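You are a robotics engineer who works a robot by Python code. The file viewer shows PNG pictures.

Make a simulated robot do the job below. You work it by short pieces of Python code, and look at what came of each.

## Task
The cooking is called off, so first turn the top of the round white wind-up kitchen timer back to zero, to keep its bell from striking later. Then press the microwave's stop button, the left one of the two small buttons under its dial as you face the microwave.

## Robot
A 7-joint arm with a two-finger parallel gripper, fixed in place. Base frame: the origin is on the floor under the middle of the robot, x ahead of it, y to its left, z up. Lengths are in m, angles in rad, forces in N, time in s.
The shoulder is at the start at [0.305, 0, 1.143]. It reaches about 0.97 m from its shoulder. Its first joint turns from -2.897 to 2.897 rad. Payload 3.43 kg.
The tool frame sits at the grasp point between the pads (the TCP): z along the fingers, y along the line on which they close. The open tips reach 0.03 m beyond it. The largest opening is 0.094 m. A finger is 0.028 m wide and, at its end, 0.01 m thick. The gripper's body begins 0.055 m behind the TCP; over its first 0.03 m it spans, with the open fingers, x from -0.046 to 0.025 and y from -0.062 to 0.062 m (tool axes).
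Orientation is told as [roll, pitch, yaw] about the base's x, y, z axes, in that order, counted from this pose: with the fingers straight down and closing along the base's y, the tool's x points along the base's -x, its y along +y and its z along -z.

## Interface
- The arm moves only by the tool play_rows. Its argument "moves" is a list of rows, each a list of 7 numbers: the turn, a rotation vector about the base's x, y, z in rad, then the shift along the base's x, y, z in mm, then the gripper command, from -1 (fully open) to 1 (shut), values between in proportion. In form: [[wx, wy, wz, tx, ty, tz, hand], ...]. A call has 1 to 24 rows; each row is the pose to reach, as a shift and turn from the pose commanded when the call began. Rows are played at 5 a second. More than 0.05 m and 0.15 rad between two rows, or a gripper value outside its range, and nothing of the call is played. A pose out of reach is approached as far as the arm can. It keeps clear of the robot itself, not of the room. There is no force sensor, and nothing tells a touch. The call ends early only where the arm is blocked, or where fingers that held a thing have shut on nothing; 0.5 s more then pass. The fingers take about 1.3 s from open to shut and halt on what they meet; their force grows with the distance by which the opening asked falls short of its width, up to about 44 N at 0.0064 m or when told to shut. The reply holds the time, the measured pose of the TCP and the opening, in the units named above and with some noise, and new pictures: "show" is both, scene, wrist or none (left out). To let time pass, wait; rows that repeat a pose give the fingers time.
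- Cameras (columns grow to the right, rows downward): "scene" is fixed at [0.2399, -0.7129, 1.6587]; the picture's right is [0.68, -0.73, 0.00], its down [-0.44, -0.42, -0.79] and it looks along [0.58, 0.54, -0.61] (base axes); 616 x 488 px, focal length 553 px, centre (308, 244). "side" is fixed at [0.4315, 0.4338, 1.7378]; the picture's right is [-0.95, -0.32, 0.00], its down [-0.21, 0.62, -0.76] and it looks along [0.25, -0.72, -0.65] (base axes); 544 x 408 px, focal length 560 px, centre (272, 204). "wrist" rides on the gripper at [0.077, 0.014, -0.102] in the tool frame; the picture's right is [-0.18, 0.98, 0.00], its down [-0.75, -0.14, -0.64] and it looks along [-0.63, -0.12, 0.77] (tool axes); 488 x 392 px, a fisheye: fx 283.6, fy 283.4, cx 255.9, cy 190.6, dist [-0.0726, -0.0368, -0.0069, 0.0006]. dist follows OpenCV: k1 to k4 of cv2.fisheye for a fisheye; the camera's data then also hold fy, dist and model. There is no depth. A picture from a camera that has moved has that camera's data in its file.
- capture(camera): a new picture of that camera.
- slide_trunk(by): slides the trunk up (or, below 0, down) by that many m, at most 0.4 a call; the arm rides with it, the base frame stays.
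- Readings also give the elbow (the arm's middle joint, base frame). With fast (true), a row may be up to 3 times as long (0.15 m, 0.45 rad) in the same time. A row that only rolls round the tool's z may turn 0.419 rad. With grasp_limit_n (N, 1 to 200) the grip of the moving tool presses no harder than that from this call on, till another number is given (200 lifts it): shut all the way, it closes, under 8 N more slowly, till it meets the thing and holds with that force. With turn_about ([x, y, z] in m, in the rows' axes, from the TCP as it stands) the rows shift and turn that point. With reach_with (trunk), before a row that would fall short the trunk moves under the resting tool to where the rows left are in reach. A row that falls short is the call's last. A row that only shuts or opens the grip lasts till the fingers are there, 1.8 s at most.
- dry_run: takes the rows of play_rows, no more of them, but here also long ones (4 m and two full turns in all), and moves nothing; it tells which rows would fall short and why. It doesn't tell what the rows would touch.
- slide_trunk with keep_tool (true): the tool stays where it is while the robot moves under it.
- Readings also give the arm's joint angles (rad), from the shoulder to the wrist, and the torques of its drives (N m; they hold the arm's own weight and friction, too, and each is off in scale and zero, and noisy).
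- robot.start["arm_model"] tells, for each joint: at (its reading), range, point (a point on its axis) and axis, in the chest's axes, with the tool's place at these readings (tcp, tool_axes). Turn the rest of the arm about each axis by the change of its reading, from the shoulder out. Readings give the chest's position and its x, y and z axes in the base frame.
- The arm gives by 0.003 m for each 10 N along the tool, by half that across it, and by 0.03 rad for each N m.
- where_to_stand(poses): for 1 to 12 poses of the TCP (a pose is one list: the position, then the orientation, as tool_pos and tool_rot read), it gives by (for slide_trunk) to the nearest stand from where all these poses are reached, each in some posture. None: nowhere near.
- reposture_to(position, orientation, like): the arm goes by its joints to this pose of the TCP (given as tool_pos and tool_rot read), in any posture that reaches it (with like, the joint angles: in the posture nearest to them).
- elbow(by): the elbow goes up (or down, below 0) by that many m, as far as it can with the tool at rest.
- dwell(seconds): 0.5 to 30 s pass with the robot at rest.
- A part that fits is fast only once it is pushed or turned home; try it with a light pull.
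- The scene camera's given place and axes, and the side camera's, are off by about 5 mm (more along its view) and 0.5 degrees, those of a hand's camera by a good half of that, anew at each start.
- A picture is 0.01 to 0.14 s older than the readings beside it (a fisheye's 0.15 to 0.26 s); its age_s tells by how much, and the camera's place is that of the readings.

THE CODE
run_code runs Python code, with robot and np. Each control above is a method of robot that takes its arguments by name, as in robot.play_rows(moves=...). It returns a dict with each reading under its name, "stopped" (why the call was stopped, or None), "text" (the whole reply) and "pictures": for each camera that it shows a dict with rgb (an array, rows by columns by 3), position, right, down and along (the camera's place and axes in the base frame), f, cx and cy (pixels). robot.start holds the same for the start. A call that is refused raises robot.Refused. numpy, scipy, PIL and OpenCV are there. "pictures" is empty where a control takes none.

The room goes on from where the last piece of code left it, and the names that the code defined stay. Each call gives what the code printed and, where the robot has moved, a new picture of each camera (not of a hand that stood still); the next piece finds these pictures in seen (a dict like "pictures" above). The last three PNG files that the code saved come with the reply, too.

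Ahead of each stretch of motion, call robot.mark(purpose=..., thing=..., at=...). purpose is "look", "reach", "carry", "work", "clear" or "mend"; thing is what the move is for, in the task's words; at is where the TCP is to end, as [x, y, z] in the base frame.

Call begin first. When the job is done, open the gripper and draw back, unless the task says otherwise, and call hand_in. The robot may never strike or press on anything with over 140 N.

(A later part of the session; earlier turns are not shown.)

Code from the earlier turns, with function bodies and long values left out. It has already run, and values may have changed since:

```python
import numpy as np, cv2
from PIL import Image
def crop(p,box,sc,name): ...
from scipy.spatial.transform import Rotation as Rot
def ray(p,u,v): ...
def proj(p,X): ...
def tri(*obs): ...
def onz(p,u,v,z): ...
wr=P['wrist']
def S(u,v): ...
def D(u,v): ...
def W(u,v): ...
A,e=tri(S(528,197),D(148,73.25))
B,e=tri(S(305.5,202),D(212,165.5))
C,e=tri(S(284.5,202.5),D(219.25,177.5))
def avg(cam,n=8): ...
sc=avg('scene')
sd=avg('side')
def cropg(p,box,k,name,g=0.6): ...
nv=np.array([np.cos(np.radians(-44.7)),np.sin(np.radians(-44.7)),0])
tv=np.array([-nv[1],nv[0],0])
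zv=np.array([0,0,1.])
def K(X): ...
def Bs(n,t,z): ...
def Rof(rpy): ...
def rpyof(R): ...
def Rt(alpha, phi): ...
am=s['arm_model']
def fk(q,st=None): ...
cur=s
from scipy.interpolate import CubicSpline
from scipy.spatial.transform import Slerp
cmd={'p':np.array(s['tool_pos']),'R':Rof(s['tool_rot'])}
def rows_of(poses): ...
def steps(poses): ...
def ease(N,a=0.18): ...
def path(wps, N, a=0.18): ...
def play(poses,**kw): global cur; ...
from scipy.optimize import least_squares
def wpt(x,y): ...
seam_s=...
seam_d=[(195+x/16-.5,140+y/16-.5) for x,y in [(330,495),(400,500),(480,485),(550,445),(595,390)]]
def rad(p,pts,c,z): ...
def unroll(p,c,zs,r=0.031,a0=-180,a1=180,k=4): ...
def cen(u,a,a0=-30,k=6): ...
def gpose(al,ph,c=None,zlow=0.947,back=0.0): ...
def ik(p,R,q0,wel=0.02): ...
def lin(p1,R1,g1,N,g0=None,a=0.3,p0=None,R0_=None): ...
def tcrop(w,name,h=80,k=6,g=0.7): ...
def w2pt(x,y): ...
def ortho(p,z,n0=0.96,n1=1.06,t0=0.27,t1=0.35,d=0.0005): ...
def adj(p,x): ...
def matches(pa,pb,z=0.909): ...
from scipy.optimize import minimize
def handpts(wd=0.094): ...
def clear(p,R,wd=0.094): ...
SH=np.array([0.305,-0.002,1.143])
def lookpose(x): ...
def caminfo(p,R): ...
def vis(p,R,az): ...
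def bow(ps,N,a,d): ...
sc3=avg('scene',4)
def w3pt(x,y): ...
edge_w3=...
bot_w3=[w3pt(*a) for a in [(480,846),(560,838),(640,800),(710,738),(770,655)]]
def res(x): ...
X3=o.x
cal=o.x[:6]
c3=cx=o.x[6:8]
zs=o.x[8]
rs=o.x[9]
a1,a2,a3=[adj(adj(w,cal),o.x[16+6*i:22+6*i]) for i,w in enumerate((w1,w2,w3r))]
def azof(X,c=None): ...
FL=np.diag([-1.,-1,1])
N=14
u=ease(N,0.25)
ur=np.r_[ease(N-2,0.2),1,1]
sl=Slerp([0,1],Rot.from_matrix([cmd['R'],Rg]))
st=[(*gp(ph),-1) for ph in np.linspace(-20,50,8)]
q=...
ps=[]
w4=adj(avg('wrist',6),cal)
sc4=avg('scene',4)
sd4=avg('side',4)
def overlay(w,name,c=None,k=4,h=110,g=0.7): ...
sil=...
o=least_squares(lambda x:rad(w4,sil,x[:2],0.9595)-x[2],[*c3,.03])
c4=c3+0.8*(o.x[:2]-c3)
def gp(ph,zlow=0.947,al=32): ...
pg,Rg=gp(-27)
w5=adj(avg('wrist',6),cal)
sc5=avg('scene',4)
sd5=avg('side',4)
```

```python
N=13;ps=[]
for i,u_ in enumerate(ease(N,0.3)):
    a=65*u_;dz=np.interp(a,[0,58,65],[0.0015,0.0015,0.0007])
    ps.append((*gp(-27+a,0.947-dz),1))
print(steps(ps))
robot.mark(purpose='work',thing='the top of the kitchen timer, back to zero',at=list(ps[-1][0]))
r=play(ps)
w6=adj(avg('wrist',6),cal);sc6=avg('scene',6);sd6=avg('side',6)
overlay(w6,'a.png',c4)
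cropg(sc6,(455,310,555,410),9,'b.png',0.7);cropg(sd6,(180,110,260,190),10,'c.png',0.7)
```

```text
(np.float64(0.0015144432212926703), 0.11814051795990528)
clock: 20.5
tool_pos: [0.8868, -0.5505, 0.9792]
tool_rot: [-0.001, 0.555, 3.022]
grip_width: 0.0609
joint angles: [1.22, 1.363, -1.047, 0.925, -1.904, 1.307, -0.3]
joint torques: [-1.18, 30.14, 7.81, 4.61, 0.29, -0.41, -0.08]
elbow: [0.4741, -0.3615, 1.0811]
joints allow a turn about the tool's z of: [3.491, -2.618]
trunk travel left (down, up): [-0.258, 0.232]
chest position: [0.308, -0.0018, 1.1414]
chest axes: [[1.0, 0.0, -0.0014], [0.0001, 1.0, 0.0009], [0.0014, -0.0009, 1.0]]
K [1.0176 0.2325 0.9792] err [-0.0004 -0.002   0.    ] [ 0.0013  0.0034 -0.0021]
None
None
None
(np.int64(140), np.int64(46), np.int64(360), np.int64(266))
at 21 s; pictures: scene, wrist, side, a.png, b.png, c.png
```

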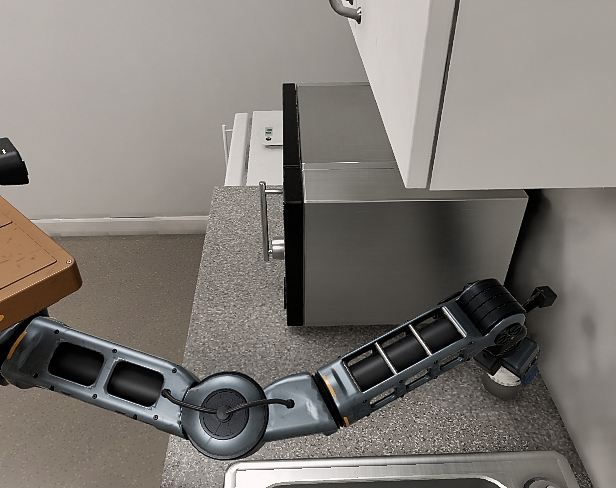

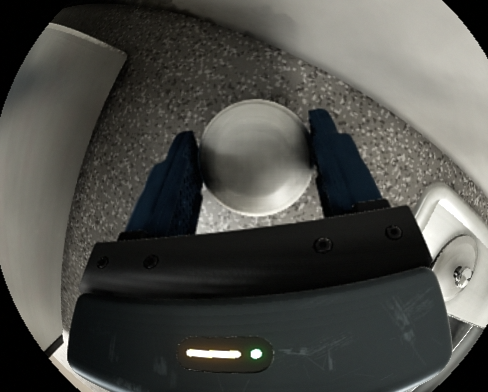

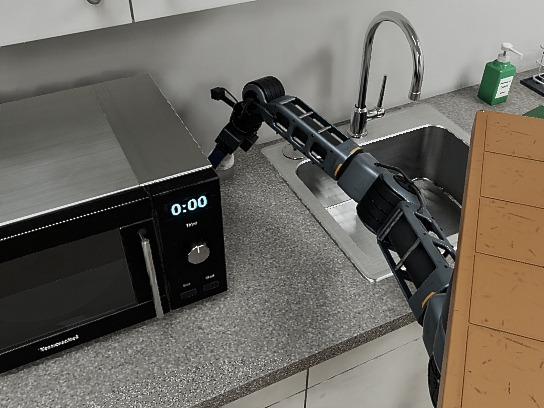

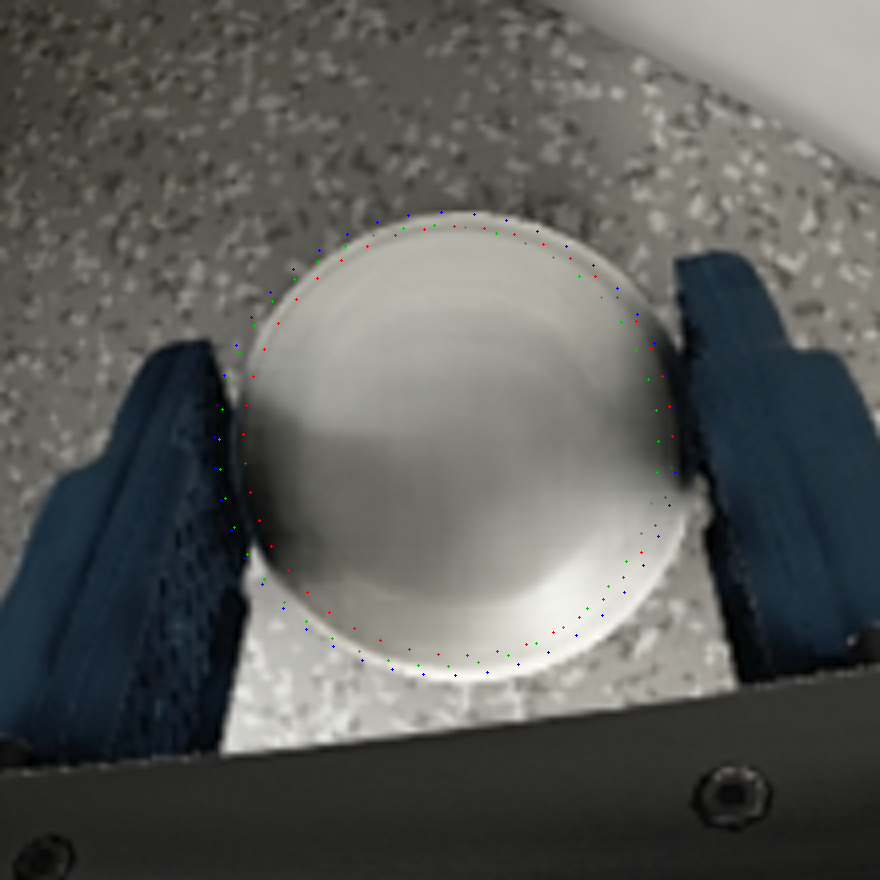

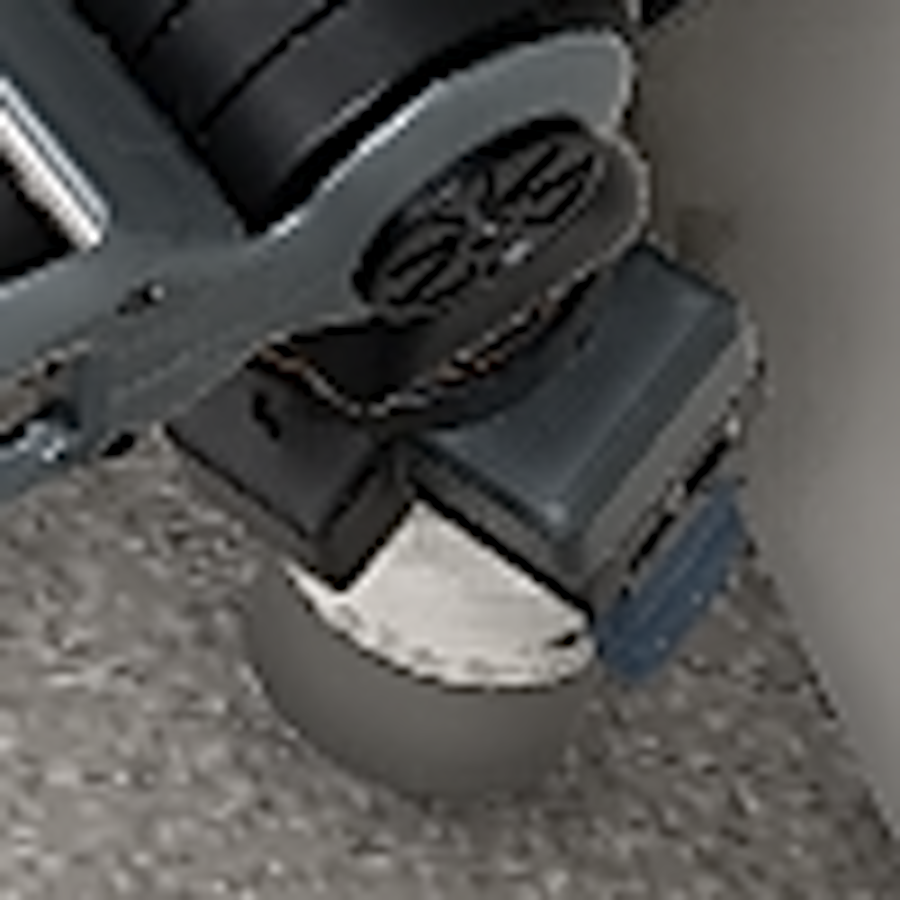

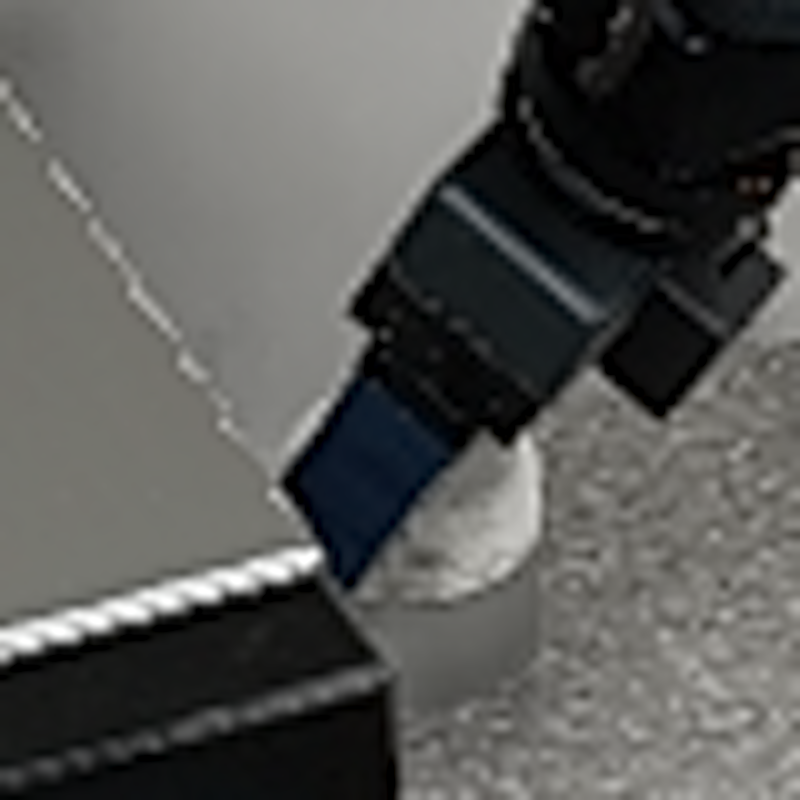

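```python
c3_old=c3.copy()
c3=c4+(-0.003*tv)[:2];kc=K(np.r_[c3,zs])
pl2,Rl2=lookpose(np.array([1.024,0.272,1.036,0.42,-0.08,-142/57.3]))
N=8;u=ease(N,0.3);sl=Slerp([0,1],Rot.from_matrix([cmd['R'],Rl2]))
ps=[(cmd['p'].copy(),cmd['R'].copy(),-1)]
for u_ in u:
    v=min(1,u_)**1.8;p=cmd['p']+(pl2-cmd['p'])*v;p[2]=cmd['p'][2]+(pl2[2]-cmd['p'][2])*(1-(1-min(1,u_))**1.6)
    ps.append((p,sl(min(1,u_)**1.3).as_matrix(),-1))
cl=np.array([clear(p,R) for p,R,g in ps]);print(cl,caminfo(pl2,Rl2),[round(vis(pl2,Rl2,a),1) for a in(218,230,250,280)])
t_=robot.dry_run(moves=rows_of(ps))['text'];print(steps(ps),t_)
assert cl.min()>0.009 and 'every row' in t_
robot.mark(purpose='clear',thing='the top of the kitchen timer',at=list(pl2))
r=play(ps)
w7=adj(avg('wrist',10),cal);sc7=avg('scene',8);sd7=avg('side',8);cx=c3
b7=tcrop(w7,'a.png',60,8)
cropg(sc7,(475,340,535,400),16,'b.png',0.7);cropg(sd7,(195,140,245,190),16,'c.png',0.7)
```

```text
[[0.0216 0.0758 0.0135 0.0376]
 [0.0216 0.0758 0.0137 0.0414]
 [0.0216 0.075  0.0136 0.05  ]
 [0.0212 0.0724 0.0124 0.0602]
 [0.0206 0.0668 0.0174 0.0685]
 [0.0198 0.0595 0.0239 0.0745]
 [0.0186 0.0465 0.0282 0.0781]
 [0.0177 0.0333 0.0321 0.0787]
 [0.0173 0.0277 0.0338 0.0784]] (np.float64(-105.76896228947874), np.float64(0.08374309082136185), np.float64(0.21070056937324544), np.float64(186.1042950532748)) [np.float64(3.2), np.float64(4.0), np.float64(4.7), np.float64(4.0)]
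(np.float64(0.01336452565208584), 0.08402068733355213) every row is in reach
clock: 23.5
tool_pos: [0.9193, -0.5284, 1.0348]
tool_rot: [0.328, 0.276, 3.073]
grip_width: 0.0936
joint angles: [1.035, 1.562, -1.236, 0.796, -2.086, 1.47, -0.173]
joint torques: [-0.46, 32.77, 8.97, 1.96, -0.3, -0.15, -0.13]
elbow: [0.5411, -0.3271, 1.152]
joints allow a turn about the tool's z of: [3.316, -2.793]
trunk travel left (down, up): [-0.258, 0.232]
chest position: [0.3082, -0.0018, 1.1413]
chest axes: [[1.0, -0.0001, -0.0016], [0.0001, 1.0, 0.0008], [0.0016, -0.0008, 1.0]]
K [1.0251 0.271  1.0348] err [ 0.0001 -0.0015 -0.0012] [0.0022 0.0006 0.0026]
None
None
None
(np.int64(201), np.int64(97), np.int64(321), np.int64(217))
at 24 s; pictures: scene, wrist, side, a.png, b.png, c.png
```

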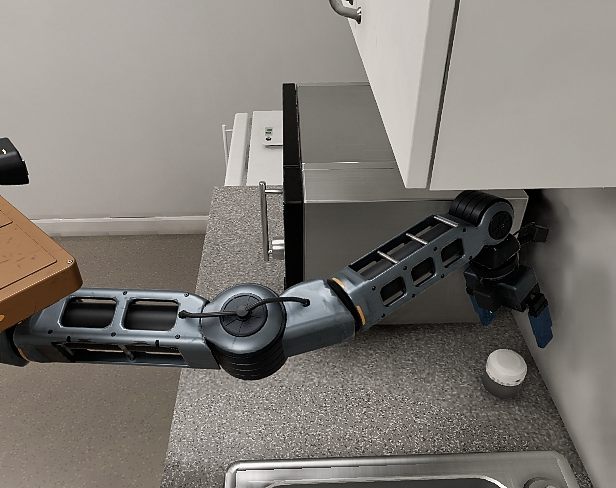

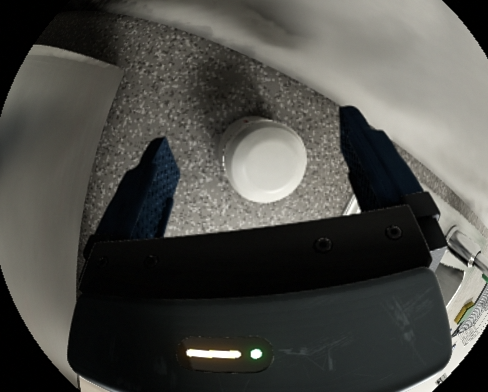

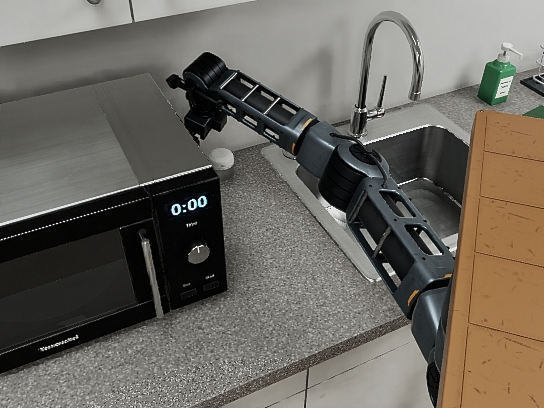

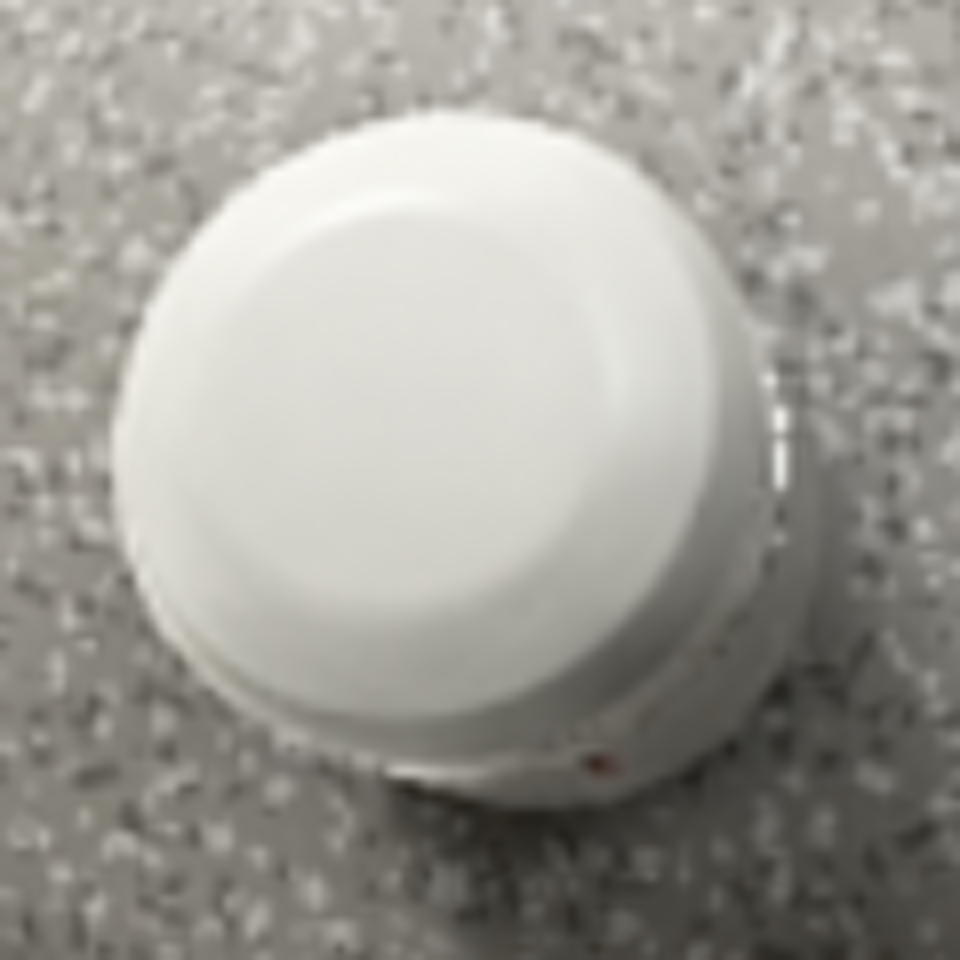

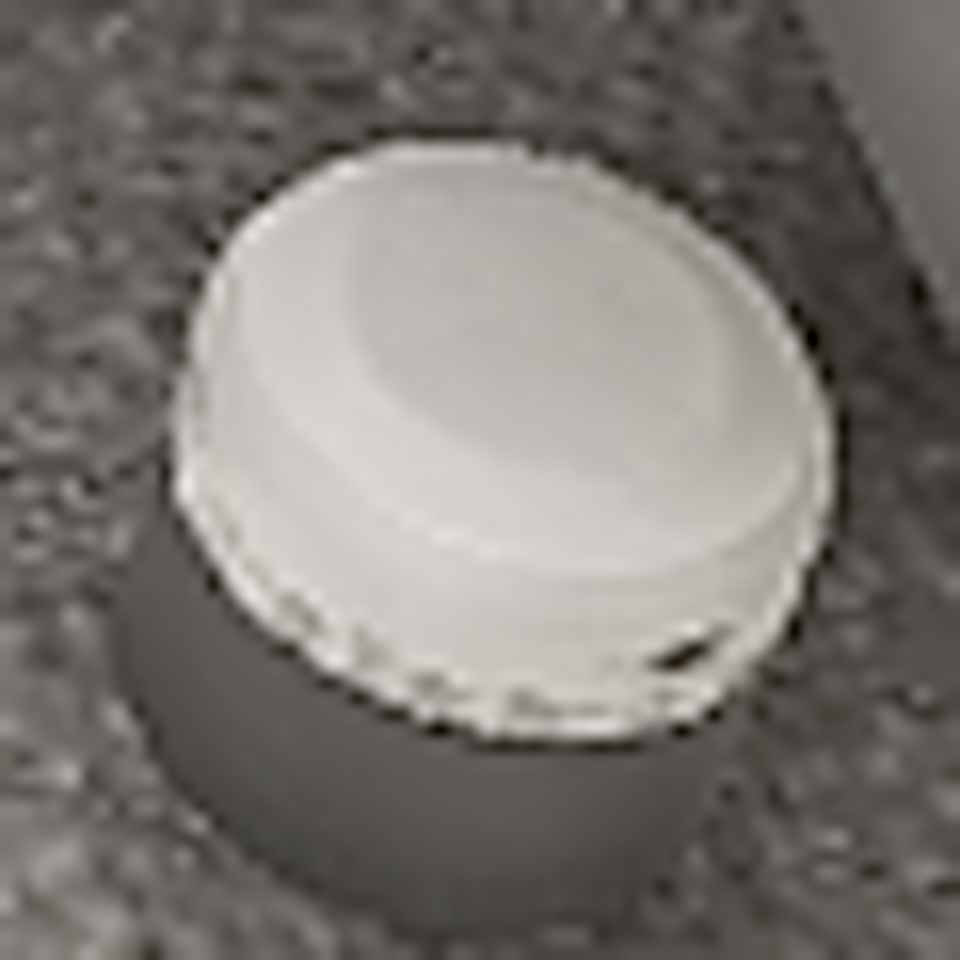

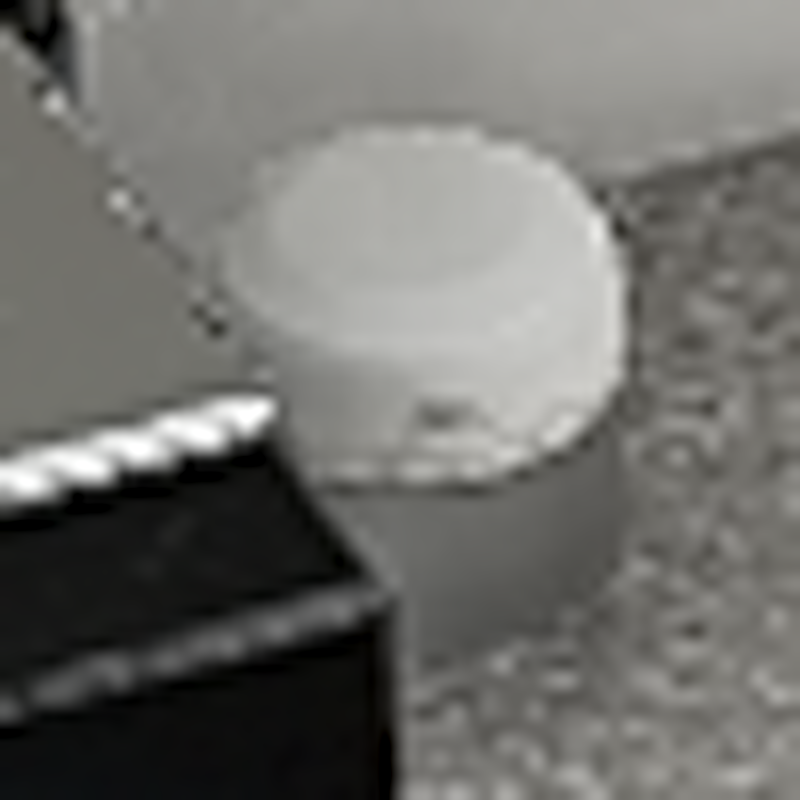

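```python
def w7pt(x,y):return (201+(960-x)/8-.5,97+(960-y)/8-.5)
edge_w7=[w7pt(*a) for a in [(190,635),(260,685),(340,712),(420,716),(500,698),(580,652),(650,575),(695,490),(714,400),(700,300)]]
far_w7=[w7pt(*a) for a in [(113,450),(135,350),(185,260),(260,178),(350,126),(450,110),(540,123),(620,163)]]
far_w3=[w3pt(*a) for a in [(74,480),(90,390),(140,285),(215,200),(310,140),(430,114),(540,130),(620,170)]]
bot_w7=[w7pt(*a) for a in [(480,803),(540,810),(610,800),(680,768),(745,712)]]
for nm,w,e,fa,b,ix in(('before',a3,edge_w3,far_w3,bot_w3,w3pt(490,816)),('after',w7,edge_w7,far_w7,bot_w7,w7pt(600,764))):
    o=least_squares(lambda x:np.r_[rad(w,e+fa,x[:2],X3[12])-x[2]],[*c3,.028]);c=o.x[:2]
    print(nm,o.x,np.abs(o.fun).max(),rad(w,b,c,X3[14]),[np.round(azof(onz(w,*ix,z),c),4) for z in(.934,.938,.942)])
c7=c
def fitseam(p,pts):
    o=least_squares(lambda x:rad(p,pts,x,zs)-rs,c3);return o.x,np.abs(o.fun).max()
seam_s7=[(475+x/16-.5,340+y/16-.5) for x,y in [(172,470),(200,545),(275,635),(360,692),(470,732),(580,742),(690,725),(775,645),(828,525)]]
seam_d7=[(195+x/16-.5,140+y/16-.5) for x,y in [(340,482),(420,488),(500,478),(570,440),(622,378)]]
cs0,cs7,cd0,cd7=fitseam(sc,seam_s),fitseam(sc7,seam_s7),fitseam(sd,seam_d),fitseam(sd7,seam_d7);print(cs0,cs7,cd0,cd7)
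U=[unroll(sc3,cs0[0],zs,rs,-180,150),unroll(sc7,cs7[0],zs,rs,-180,150),unroll(sd7,cd7[0],zs,rs,-180,150),unroll(w7,c7,zs,rs,-180,150)]
Image.fromarray(np.vstack([np.vstack([x[40:300],x[-25:]]) for x in U])).save('a.png')
print(cen(unroll(sc3,cs0[0],zs,rs,-30,150,6),38),cen(unroll(sc3,cs0[0],zs,rs,-30,150,6),96),cen(unroll(sc7,cs7[0],zs,rs,-30,150,6),101),cen(unroll(sd7,cd7[0],zs,rs,-60,120,6),-14,-60))
```

```text
before [ 0.897  -0.5483  0.0279] 0.0010484189771945256 [0.0314 0.031  0.0299 0.0289 0.029 ] [array([-144.4933,    0.031 ]), array([-142.7147,    0.0316]), array([-141.0074,    0.0323])]
after [ 0.8929 -0.5517  0.028 ] 0.0010218780893118257 [0.0314 0.0313 0.031  0.0305 0.03  ] [array([-135.4793,    0.0307]), array([-134.2218,    0.0314]), array([-133.0229,    0.0322])]
(array([ 0.8926, -0.5405]), np.float64(0.0023343233932764905)) (array([ 0.8902, -0.5435]), np.float64(0.0025436616349043296)) (array([ 0.8988, -0.5421]), np.float64(0.00045175322642608193)) (array([ 0.8959, -0.5458]), np.float64(0.0007278123657208056))
38.19649297643139 96.63341590123758 103.90213492915441 -16.668197817978694
at 24 s; pictures: a.png
```

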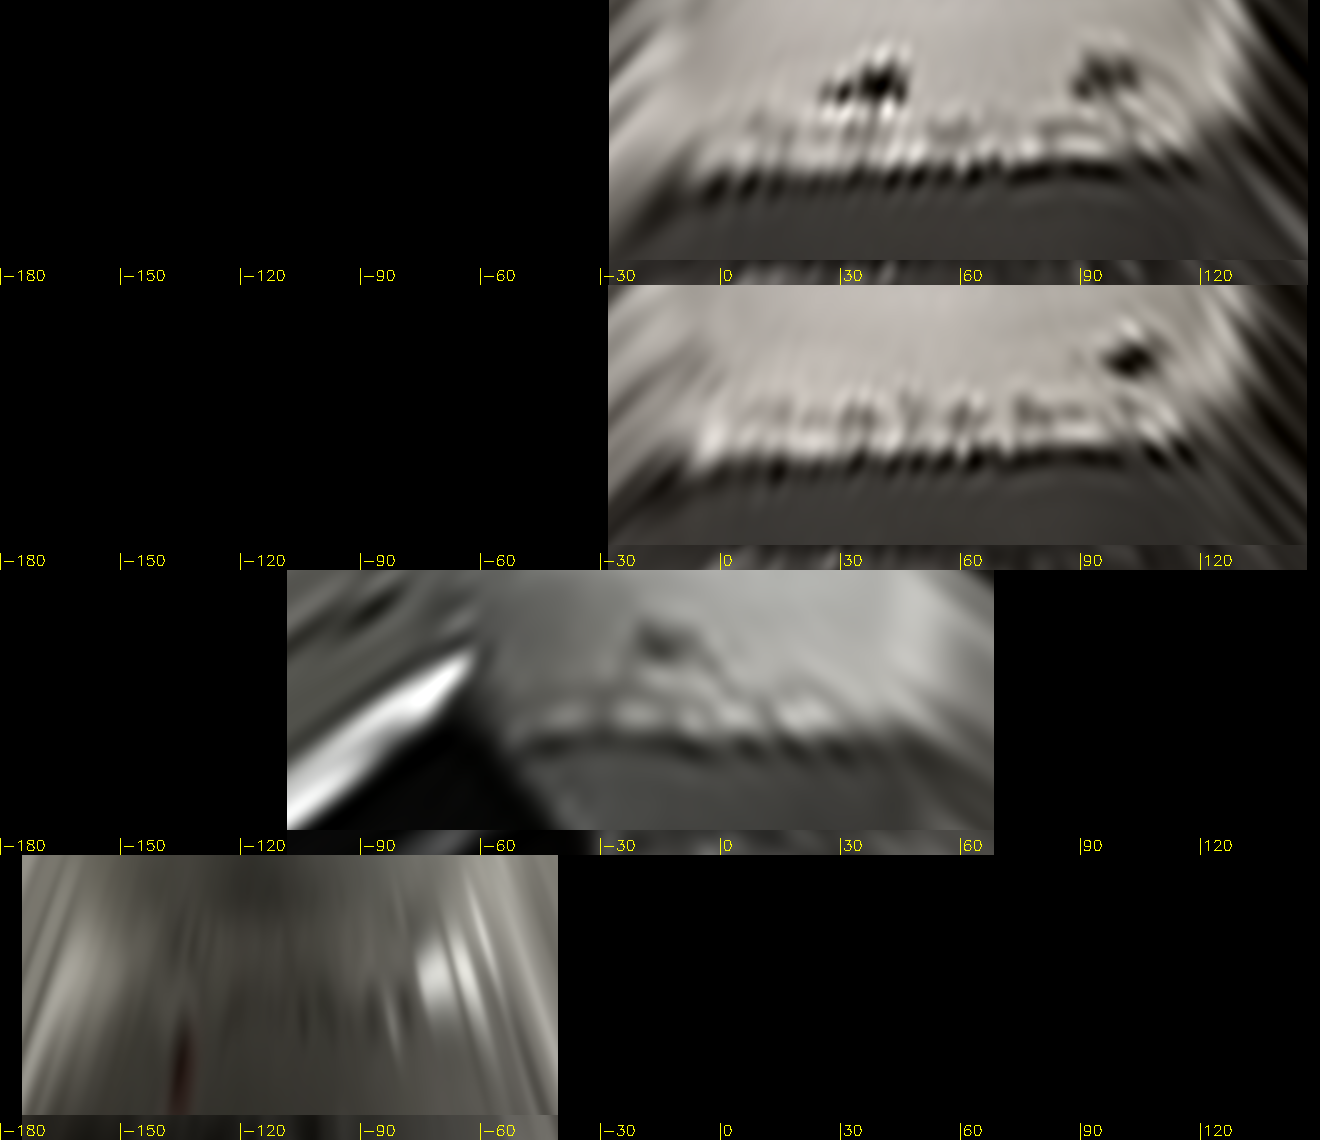

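```python
wr0=adj(wr,cal)
def D7(x,y):return (sd7,130+x/7-.5,170+y/7-.5)
def W0(x,y):return (wr0,x/6-.5,160+y/6-.5)
for nm,d,w in(('stop',(411,868),(372,238)),('start',(568,812),(292,183)),('dial',(480,592),(210,402)),('corner',(680,838),(277,100)),('handle top',(108,500),(320,712)),('handle bot',(210,1030),(500,275))):
    X,e=tri(D7(*d),W0(*w));print(nm,K(X),e)
print('fixed-cam corners',K(C),K(B),K(A))
def Rf(al,ph):return Rt(al,ph)@FL
pe=Bs(0.588,0.447,0.972);Re=Rf(58,8)
kp=np.array([K(cmd['p']),(0.90,0.258,1.04),(0.74,0.262,1.035),(0.625,0.30,1.02),(0.578,0.385,0.995),K(pe)])
d=np.r_[0,np.cumsum(np.linalg.norm(np.diff(kp,axis=0),axis=1))];print(d[-1]);d/=d[-1]
cs=CubicSpline(d,kp,bc_type='natural')
from scipy.spatial.transform import RotationSpline
rsp=RotationSpline([0,d[3],1],Rot.from_matrix([cmd['R'],Rf(37,14),Re]))
N=19;ps=[(Bs(*cs(min(u_,1))),rsp(min(u_,1)).as_matrix(),float(np.interp(u_,[0.1,0.7],[-1,1]))) for u_ in ease(N,0.25)]
q=cur['joint angles']
def boxd(X,lo,hi):return np.linalg.norm(np.maximum(0,np.maximum(np.array(lo)-X,X-np.array(hi))),axis=1)
def clear2(p,R,wd):
    H=handpts(wd);X=p+H[:,:3]@R.T;Xk=np.c_[X@nv,X@tv,X[:,2]]
    return np.array([(boxd(Xk,*b)-H[:,3]).min() for b in(((.66,.372,.92),(1.05,.9,1.195)),((.635,.403,1.04),(.66,.448,1.085)),((.612,.495,.94),(.66,.53,1.16)),((.99,.205,.9),(1.056,.27,.973)),((.4,-1,0),(2,2,.912)))])
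for p,R,g in ps:
    q,e=ik(p,R,q);print(K(p),round(g,2),clear2(p,R,.094*min(1,(1.5-g)/2)),np.round(q,2),np.round(K(fk(q)[2][3]),2))
print(steps(ps),robot.dry_run(moves=rows_of(ps+[(pe+Bs(.048,0,-.012),Re,1)]))['text'])
```

```text
stop [0.657  0.4529 0.9607] [0.0009, 0.0009]
start [0.6584 0.4095 0.9587] [0.0008, 0.0008]
dial [0.6419 0.431  1.0657] [0.0002, 0.0002]
corner [0.6662 0.3772 0.9237] [0.0002, 0.0002]
handle top [0.6311 0.5144 1.1422] [0.0005, 0.0005]
handle bot [0.6203 0.5151 0.9725] [0.0022, 0.0022]
fixed-cam corners [0.6623 0.3757 1.1931] [0.6947 0.3747 1.1943] [1.0406 0.3759 1.1956]
0.5741960193288607
[1.0169 0.271  1.0363] -1.0 [0.029  0.2664 0.2974 0.0321 0.0756] [ 1.07  1.55 -1.24  0.88 -2.09  1.49 -0.12] [0.62 0.13 1.15]
[1.0018 0.269  1.0369] -1.0 [0.0318 0.2533 0.2877 0.0337 0.0766] [ 1.12  1.53 -1.23  1.   -2.09  1.51 -0.06] [0.61 0.11 1.14]
[0.9787 0.266  1.0379] -1.0 [0.036  0.2339 0.2741 0.046  0.0783] [ 1.19  1.51 -1.22  1.15 -2.09  1.55  0.03] [0.6  0.09 1.13]
[0.9475 0.2623 1.039 ] -0.89 [0.0414 0.2091 0.258  0.0492 0.0805] [ 1.27  1.47 -1.21  1.32 -2.09  1.59  0.14] [0.59 0.06 1.12]
[0.91   0.2587 1.0399] -0.67 [0.0471 0.1814 0.242  0.0647 0.0831] [ 1.35  1.44 -1.19  1.5  -2.08  1.64  0.26] [0.58 0.03 1.1 ]
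[0.872  0.2566 1.0401] -0.44 [0.0503 0.1562 0.2289 0.0893 0.0854] [ 1.42  1.4  -1.17  1.66 -2.07  1.68  0.37] [0.56 0.   1.09]
[0.8339 0.2561 1.0396] -0.22 [0.052  0.135  0.2152 0.1233 0.0875] [ 1.48  1.36 -1.15  1.81 -2.05  1.72  0.48] [ 0.55 -0.01  1.07]
[0.7957 0.2573 1.0383] 0.0 [0.0521 0.1199 0.1981 0.1606 0.0885] [ 1.53  1.32 -1.14  1.95 -2.05  1.76  0.59] [ 0.53 -0.03  1.06]
[0.7571 0.2602 1.0362] 0.22 [0.0506 0.1063 0.1848 0.1994 0.0882] [ 1.57  1.28 -1.13  2.09 -2.04  1.8   0.7 ] [ 0.52 -0.04  1.04]
[0.7182 0.2649 1.0333] 0.45 [0.0473 0.0852 0.1735 0.2389 0.0867] [ 1.61  1.24 -1.13  2.23 -2.05  1.83  0.81] [ 0.51 -0.05  1.03]
[0.68   0.273  1.0293] 0.67 [0.0409 0.0716 0.1635 0.2776 0.0838] [ 1.63  1.2  -1.14  2.36 -2.08  1.86  0.92] [ 0.5  -0.05  1.01]
[0.6447 0.287  1.0241] 0.89 [0.0501 0.0609 0.1505 0.3133 0.0793] [ 1.62  1.17 -1.16  2.49 -2.13  1.9   1.04] [ 0.5  -0.04  1.  ]
[0.6143 0.3097 1.0172] 1.0 [0.0407 0.0615 0.1312 0.344  0.073 ] [ 1.57  1.15 -1.21  2.6  -2.23  1.96  1.18] [ 0.51 -0.03  0.99]
[0.5914 0.3408 1.0085] 1.0 [0.0431 0.0526 0.1109 0.369  0.0649] [ 1.47  1.14 -1.29  2.68 -2.38  2.03  1.31] [0.53 0.01 0.98]
[0.5791 0.3758 0.998 ] 1.0 [0.0472 0.0564 0.0922 0.3867 0.0555] [ 1.35  1.14 -1.41  2.69 -2.58  2.09  1.41] [0.55 0.05 0.98]
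[0.5785 0.4051 0.988 ] 1.0 [0.046  0.0603 0.0633 0.3945 0.0465] [ 1.26  1.15 -1.51  2.66 -2.74  2.12  1.47] [0.56 0.08 0.98]
[0.5825 0.4266 0.9799] 1.0 [0.0419 0.06   0.042  0.3974 0.0393] [ 1.2   1.16 -1.57  2.62 -2.84  2.12  1.51] [0.57 0.1  0.98]
[0.5862 0.4405 0.9745] 1.0 [0.0382 0.0625 0.0283 0.399  0.0345] [ 1.16  1.17 -1.61  2.59 -2.91  2.12  1.53] [0.58 0.11 0.98]
[0.588 0.447 0.972] 1.0 [0.0364 0.0638 0.0219 0.3999 0.0322] [ 1.15  1.17 -1.63  2.57 -2.94  2.12  1.54] [0.58 0.12 0.98]
(np.float64(0.03961089369695158), 0.08846346637199333) would fall short: row 13, 14, 15, 16, 17, 18, 19 (row 13: joint 4 at its end (1 is at the shoulder); short by 0.013 m and 0.017 rad; another posture of the arm reaches the last pose; with reach_with the robot looks for a place from which the rows are in reach)
at 24 s; pictures: scene, wrist, side
```

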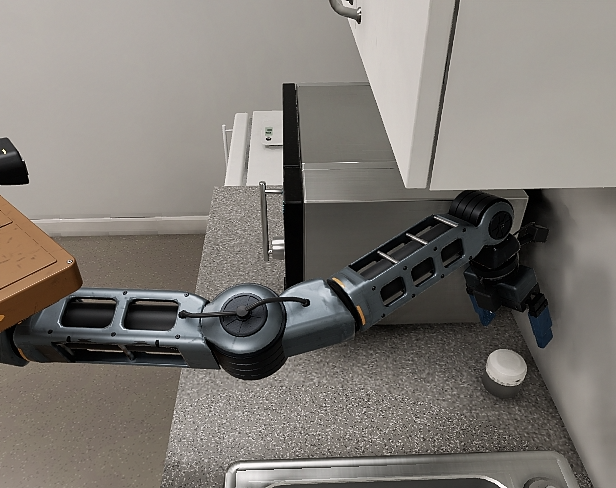

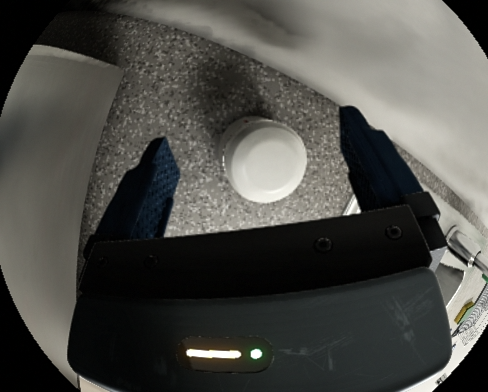

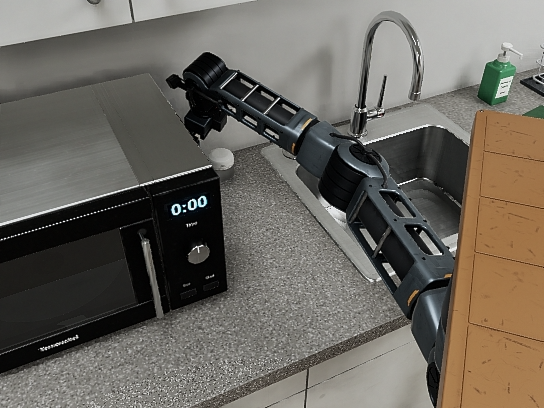

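```python
rng_=np.array(am['range'])
def jac(q):
    t,R,_=fk(q);J=np.zeros((6,7))
    for i in range(7):
        d=np.zeros(7);d[i]=1e-5;t2,R2,_=fk(q+d);J[:3,i]=(t2-t)/1e-5;J[3:,i]=Rot.from_matrix(R2@R.T).as_rotvec()/1e-5
    return t,R,J
def track(ps,q):
    q=np.array(q,float);Q=[]
    for p,R,g in ps:
        for _ in range(2):
            t,Rr,J=jac(q);q=q+np.linalg.pinv(J)@np.r_[p-t,Rot.from_matrix(R@Rr.T).as_rotvec()]
        Q.append(q.copy())
    return np.array(Q)
BT=np.array([0.659,0.452,0.959])
def mk(am_,pm_,ae,pe_,N=19):
    Re=Rf(ae,pe_);pe=Bs(*BT)-0.03*nv-Re@[0.014,0,0.03]
    kp=np.array([K(cmd['p']),(0.90,0.258,1.04),(0.75,0.262,1.03),(0.635,0.30,1.015),(0.592,0.385,0.992),K(pe)])
    d=np.r_[0,np.cumsum(np.linalg.norm(np.diff(kp,axis=0),axis=1))];d/=d[-1]
    cs=CubicSpline(d,kp,bc_type='natural');rsp=RotationSpline([0,d[3],1],Rot.from_matrix([cmd['R'],Rf(am_,pm_),Re]))
    return [(Bs(*cs(min(u_,1))),rsp(min(u_,1)).as_matrix(),float(np.interp(u_,[0.1,0.7],[-1,1]))) for u_ in ease(N,0.25)]
for prm in [(25,30,45,10),(25,30,45,20),(25,35,42,30),(25,35,50,25),(30,35,48,30),(20,20,40,15),(20,40,38,25)]:
    ps=mk(*prm);Q=track(ps,cur['joint angles'])
    print(prm,'margin',np.round(np.minimum(Q-rng_[:,0],rng_[:,1]-Q).min(0),2),'elbow',round(min(fk(q)[2][3][2] for q in Q),3),np.array([clear2(p,R,.094*min(1,(1.5-g)/2)) for p,R,g in ps]).min(0))
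```

```text
(25, 30, 45, 10) margin [ 1.24  0.61  1.09 -0.01  0.27 -0.04  1.49] elbow 0.993 [0.0272 0.0362 0.0196 0.0321 0.0272]
(25, 30, 45, 20) margin [ 1.25  0.61  1.11 -0.02  0.28  0.1   1.69] elbow 0.977 [0.0236 0.0318 0.0226 0.0321 0.0272]
(25, 35, 42, 30) margin [ 1.24  0.61  1.17 -0.    0.4   0.17  1.91] elbow 0.965 [0.0201 0.0221 0.0242 0.032  0.0283]
(25, 35, 50, 25) margin [ 1.24  0.61  1.06 -0.05  0.15  0.16  1.84] elbow 0.949 [0.0218 0.0379 0.0233 0.032  0.0256]
(30, 35, 48, 30) margin [ 1.2   0.61  1.11 -0.05  0.24  0.21  1.95] elbow 0.941 [0.0201 0.0311 0.0242 0.0321 0.0262]
(20, 20, 40, 15) margin [1.31 0.61 1.14 0.03 0.41 0.02 1.56] elbow 1.002 [0.0231 0.0251 0.021  0.0321 0.029 ]
(20, 40, 38, 25) margin [1.26 0.61 1.19 0.04 0.48 0.14 1.78] elbow 0.985 [0.0144 0.0187 0.0233 0.032  0.0298]
at 24 s; pictures: none, as the robot has not moved
```

```python
def simtr(dz,prm,keep=True):
    q=np.array(cur['joint angles']);p0=cmd['p'].copy()
    if keep:q=track([(cmd['p']-zv*dz*f,cmd['R'],0) for f in np.linspace(0,1,8)],q)[-1]
    else:cmd['p']=p0+zv*dz
    ps=mk(*prm);cmd['p']=p0
    Q=track([(p-zv*dz,R,g) for p,R,g in ps],q)
    print(dz,keep,prm,'margin',np.round(np.minimum(Q-rng_[:,0],rng_[:,1]-Q).min(0),2),'elbow',round(min(fk(q)[2][3][2] for q in Q)+dz,3),np.array([clear2(p,R,.094*min(1,(1.5-g)/2)) for p,R,g in ps]).min(0))
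for dz in(0.1,0.15,0.2):
    for prm in[(25,25,50,15),(40,20,55,15),(50,15,58,15)]:simtr(dz,prm)
# elbow raised instead
def swivel(q,dz):
    q=np.array(q,float);z0=fk(q)[2][3][2]
    for _ in range(200):
        t,R,J=jac(q);nvv=np.linalg.svd(J)[2][-1];z=fk(q)[2][3][2]
        if z>=z0+dz:break
        if fk(q+1e-3*nvv)[2][3][2]<z:nvv=-nvv
        q=q+0.02*nvv
    return q
for de in(0.06,0.1):
    q=swivel(cur['joint angles'],de)
    for prm in[(15,25,42,5),(18,20,45,0),(15,25,40,10)]:
        ps=mk(*prm);Q=track(ps,q)
        print('elbow',de,prm,'margin',np.round(np.minimum(Q-rng_[:,0],rng_[:,1]-Q).min(0),2),'elbow',round(min(fk(q)[2][3][2] for q in Q),3),np.array([clear2(p,R,.094*min(1,(1.5-g)/2)) for p,R,g in ps]).min(0))
```

```text
0.1 True (25, 25, 50, 15) margin [ 1.16  0.75  0.79  0.   -0.24  0.17  1.8 ] elbow 0.971 [0.0254 0.0437 0.022  0.0321 0.0256]
0.1 True (40, 20, 55, 15) margin [ 1.04  0.75  0.73 -0.05 -0.42  0.23  1.92] elbow 0.937 [0.0254 0.0477 0.022  0.0322 0.0241]
0.1 True (50, 15, 58, 15) margin [ 0.96  0.75  0.69 -0.07 -0.53  0.29  2.01] elbow 0.913 [0.0254 0.0465 0.022  0.0322 0.0233]
0.15 True (25, 25, 50, 15) margin [ 1.08  0.81  0.66  0.05 -0.38  0.27  1.91] elbow 0.978 [0.0254 0.0437 0.022  0.0321 0.0256]
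0.15 True (40, 20, 55, 15) margin [ 0.93  0.81  0.58  0.01 -0.55  0.37  2.04] elbow 0.945 [0.0254 0.0477 0.022  0.0322 0.0241]
0.15 True (50, 15, 58, 15) margin [ 0.81  0.81  0.49 -0.   -0.64  0.46  2.12] elbow 0.927 [0.0254 0.0465 0.022  0.0322 0.0233]
0.2 True (25, 25, 50, 15) margin [ 1.    0.86  0.53  0.13 -0.5   0.35  2.  ] elbow 0.996 [0.0254 0.0437 0.022  0.0321 0.0256]
0.2 True (40, 20, 55, 15) margin [ 0.8   0.87  0.38  0.09 -0.64  0.52  2.11] elbow 0.972 [0.0254 0.0477 0.022  0.0322 0.0241]
0.2 True (50, 15, 58, 15) margin [ 0.66  0.87  0.27  0.08 -0.71  0.63  2.15] elbow 0.964 [0.0254 0.0465 0.022  0.0322 0.0233]
elbow 0.06 (15, 25, 42, 5) margin [1.17 0.17 0.73 0.05 0.68 0.49 0.81] elbow 1.216 [0.0138 0.0316 0.0176 0.0321 0.0283]
elbow 0.06 (18, 20, 45, 0) margin [1.16 0.17 0.7  0.04 0.68 0.4  0.7 ] elbow 1.216 [0.0213 0.0369 0.0163 0.0321 0.0272]
elbow 0.06 (15, 25, 40, 10) margin [1.17 0.18 0.76 0.05 0.68 0.56 0.93] elbow 1.216 [0.0135 0.0268 0.0191 0.0321 0.029 ]
elbow 0.1 (15, 25, 42, 5) margin [ 1.3  -0.51  0.31  0.05  0.71  0.94  0.49] elbow 1.261 [0.0138 0.0316 0.0176 0.0321 0.0283]
elbow 0.1 (18, 20, 45, 0) margin [ 1.3  -0.53  0.27  0.04  0.74  0.84  0.41] elbow 1.261 [0.0213 0.0369 0.0163 0.0321 0.0272]
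elbow 0.1 (15, 25, 40, 10) margin [ 1.3  -0.5   0.29  0.05  0.67  0.94  0.57] elbow 1.261 [0.0135 0.0268 0.0191 0.0321 0.029 ]
at 24 s; pictures: none, as the robot has not moved
```

```python
def clear2(p,R,wd):
    H=handpts(wd);X=p+H[:,:3]@R.T;Xk=np.c_[X@nv,X@tv,X[:,2]]
    return np.array([(boxd(Xk,*b)-H[:,3]).min() for b in(((.66,.372,.92),(1.05,.9,1.195)),((.636,.407,1.042),(.66,.452,1.087)),((.613,.503,.96),(.66,.527,1.155)),((.99,.205,.9),(1.056,.27,.973)),((.4,-1,0),(2,2,.912)))])
def mk2(x,ae=48,pe_=5,N=20):
    Re=Rf(ae,pe_);pe=Bs(*BT)-0.028*nv-Re@[0.014,0,0.03]
    kp=np.array([K(cmd['p']),(0.90,0.258,1.04),(0.75,0.255,1.035),(x[0],x[1],x[2]),(x[3],x[4],x[5]),K(pe)])
    d=np.r_[0,np.cumsum(np.linalg.norm(np.diff(kp,axis=0),axis=1))];d/=d[-1]
    cs=CubicSpline(d,kp,bc_type='natural');rsp=RotationSpline([0,d[2],d[3],1],Rot.from_matrix([cmd['R'],Rf(22,(38+2*x[7]*100)/3),Rf(x[6]*100,x[7]*100),Re]))
    return [(Bs(*cs(min(u_,1))),rsp(min(u_,1)).as_matrix(),float(np.interp(u_,[0.1,0.6],[-1,1]))) for u_ in ease(N,0.3)]
qe=swivel(cur['joint angles'],0.04)
def cost(x):
    ps=mk2(x)[8:];c=min(clear2(p,R,.094*min(1,(1.1-g)/2))[:3].min() for p,R,g in ps)
    dw=min(np.linalg.norm(p-.205*R[:,2]-SH) for p,R,g in ps)
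    return -min(c,0.027)-min(dw,0.322)*.6+0.3*np.sum((x-x0)**2)
x0=np.array([.63,.295,1.025,.588,.385,1.0,.22,.1])
o=minimize(cost,x0,method='Nelder-Mead',options=dict(maxfev=400));xm=o.x;print(xm)
ps=mk2(xm);Q=track(ps,qe)
for (p,R,g),q in zip(ps,Q):print(K(p),round(g,2),clear2(p,R,.094*min(1,(1.1-g)/2)),np.round(q,2),np.round(K(fk(q)[2][3]),2))
print(steps(ps))
```

```text
[0.5864 0.3111 1.0333 0.5967 0.4272 1.0147 0.1821 0.1138]
[1.0176 0.2712 1.0363] -1.0 [0.0289 0.2688 0.3044 0.0323 0.0757] [ 1.09  1.7  -1.58  0.86 -1.76  1.33 -0.07] [0.61 0.13 1.19]
[1.0043 0.2695 1.0369] -1.0 [0.0314 0.2578 0.2973 0.0337 0.077 ] [ 1.14  1.7  -1.57  0.96 -1.76  1.34 -0.01] [0.61 0.11 1.19]
[0.9839 0.2669 1.0378] -1.0 [0.0354 0.2416 0.2874 0.0439 0.0789] [ 1.2   1.71 -1.56  1.09 -1.75  1.35  0.08] [0.6  0.08 1.2 ]
[0.9567 0.2636 1.0389] -0.97 [0.041  0.2207 0.2755 0.0456 0.0815] [ 1.29  1.71 -1.55  1.24 -1.74  1.35  0.18] [0.59 0.05 1.2 ]
[0.923  0.26   1.0398] -0.74 [0.047  0.1967 0.2633 0.0572 0.0852] [ 1.38  1.71 -1.52  1.41 -1.73  1.35  0.3 ] [0.57 0.02 1.2 ]
[0.8839 0.2568 1.0399] -0.48 [0.052  0.1718 0.2483 0.0801 0.0887] [ 1.47  1.7  -1.49  1.58 -1.72  1.35  0.42] [ 0.55 -0.01  1.2 ]
[0.8441 0.255  1.039 ] -0.21 [0.0558 0.1508 0.2349 0.1157 0.0906] [ 1.55  1.69 -1.47  1.73 -1.72  1.35  0.54] [ 0.53 -0.04  1.19]
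[0.8031 0.2543 1.0374] 0.06 [0.0579 0.1333 0.2189 0.1567 0.091 ] [ 1.62  1.68 -1.45  1.88 -1.71  1.35  0.66] [ 0.51 -0.06  1.19]
[0.7589 0.2548 1.0354] 0.33 [0.0581 0.1178 0.205  0.2023 0.0902] [ 1.68  1.68 -1.43  2.01 -1.69  1.37  0.78] [ 0.5  -0.08  1.19]
[0.7106 0.2565 1.0334] 0.6 [0.0561 0.098  0.1904 0.253  0.0881] [ 1.73  1.69 -1.42  2.15 -1.66  1.4   0.91] [ 0.48 -0.09  1.2 ]
[0.6622 0.2621 1.032 ] 0.87 [0.0502 0.0847 0.1805 0.3039 0.0869] [ 1.75  1.7  -1.4   2.27 -1.62  1.44  1.05] [ 0.48 -0.09  1.2 ]
[0.6205 0.2753 1.0315] 1.0 [0.0581 0.0739 0.1663 0.347  0.0866] [ 1.74  1.73 -1.38  2.38 -1.59  1.47  1.2 ] [ 0.48 -0.09  1.21]
[0.5918 0.2998 1.0326] 1.0 [0.058  0.0673 0.1437 0.376  0.0877] [ 1.68  1.76 -1.37  2.45 -1.59  1.48  1.38] [ 0.49 -0.07  1.23]
[0.5821 0.3384 1.0351] 1.0 [0.0338 0.0626 0.1097 0.3889 0.09  ] [ 1.56  1.8  -1.39  2.49 -1.66  1.5   1.57] [ 0.52 -0.03  1.24]
[0.5867 0.3825 1.0337] 1.0 [0.027  0.0354 0.0711 0.3916 0.0885] [ 1.41  1.84 -1.45  2.49 -1.79  1.52  1.75] [0.56 0.02 1.25]
[0.594  0.4156 1.0236] 1.0 [0.036  0.0272 0.0464 0.3923 0.0788] [ 1.28  1.85 -1.54  2.48 -1.95  1.56  1.9 ] [0.58 0.06 1.26]
[0.598  0.4339 1.0062] 1.0 [0.0307 0.0349 0.0395 0.3931 0.0622] [ 1.19  1.84 -1.64  2.49 -2.1   1.61  2.01] [0.59 0.09 1.25]
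[0.5991 0.4427 0.9881] 1.0 [0.0288 0.0447 0.0406 0.3943 0.0448] [ 1.13  1.82 -1.73  2.49 -2.22  1.66  2.09] [0.6  0.12 1.24]
[0.5994 0.4472 0.975 ] 1.0 [0.0282 0.0425 0.0371 0.3955 0.0323] [ 1.09  1.8  -1.79  2.49 -2.3   1.69  2.14] [0.61 0.13 1.23]
[0.5995 0.4492 0.9687] 1.0 [0.0279 0.0425 0.0352 0.3961 0.0262] [ 1.07  1.79 -1.82  2.49 -2.34  1.71  2.16] [0.61 0.14 1.22]
(np.float64(0.04869698194919944), 0.12004504784194703)
at 24 s; pictures: none, as the robot has not moved
```

```python
ps=mk2(xm)
robot.mark(purpose='reach',thing="the microwave's stop button",at=list(ps[-1][0]))
cur=robot.elbow(by=0.04);print(cur['text'])
Q=track(ps,cur['joint angles']);ez=min(fk(q)[2][3][2] for q in Q)
t_=robot.dry_run(moves=rows_of(ps+[(ps[-1][0]+0.035*nv,ps[-1][1],1)]))['text'];print(ez,t_,np.array(cur['tool_pos'])-cmd['p'])
assert ez>1.1 and 'every row' in t_
r=play(ps,grasp_limit_n=200)
w8=adj(avg('wrist',10),cal);sc8=avg('scene',8);sd8=avg('side',8)
cropg(w8,(150,40,370,240),5,'a.png',0.5)
cropg(sc8,(210,240,320,350),9,'b.png',0.5);cropg(sd8,(130,230,260,360),7,'c.png',0.5)
```

```text
clock: 24.6
tool_pos: [0.919, -0.5278, 1.0345]
tool_rot: [0.328, 0.273, 3.073]
grip_width: 0.0936
joint angles: [1.056, 1.688, -1.566, 0.792, -1.772, 1.333, -0.122]
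joint torques: [0.27, 32.53, 8.86, -1.19, -0.12, -0.12, -0.18]
elbow: [0.5357, -0.3291, 1.191]
trunk travel left (down, up): [-0.258, 0.232]
chest position: [0.3082, -0.0017, 1.1416]
chest axes: [[1.0, 0.0, -0.0016], [0.0, 1.0, 0.0008], [0.0016, -0.0008, 1.0]]
1.1839371711770081 every row is in reach [-0.0002 -0.0009 -0.0015]
clock: 29.6
tool_pos: [0.7412, -0.1021, 0.9678]
tool_rot: [0.001, 0.833, 2.451]
grip_width: 0.0
joint angles: [1.089, 1.761, -1.794, 2.487, -2.344, 1.73, 2.129]
joint torques: [0.5, 19.64, 9.42, -0.44, -0.73, 0.63, -0.19]
elbow: [0.5241, -0.3354, 1.21]
joints allow a turn about the tool's z of: [1.222, -1.047]
trunk travel left (down, up): [-0.258, 0.232]
chest position: [0.3064, -0.0008, 1.1425]
chest axes: [[1.0, 0.0, -0.0014], [0.0, 1.0, 0.0004], [0.0014, -0.0004, 1.0]]
K [0.5987 0.4488 0.9678] err [-0.0009  0.0002 -0.0009] [0.0025 0.0041 0.0016]
None
None
None
at 30 s; pictures: scene, wrist, side, a.png, b.png, c.png
```

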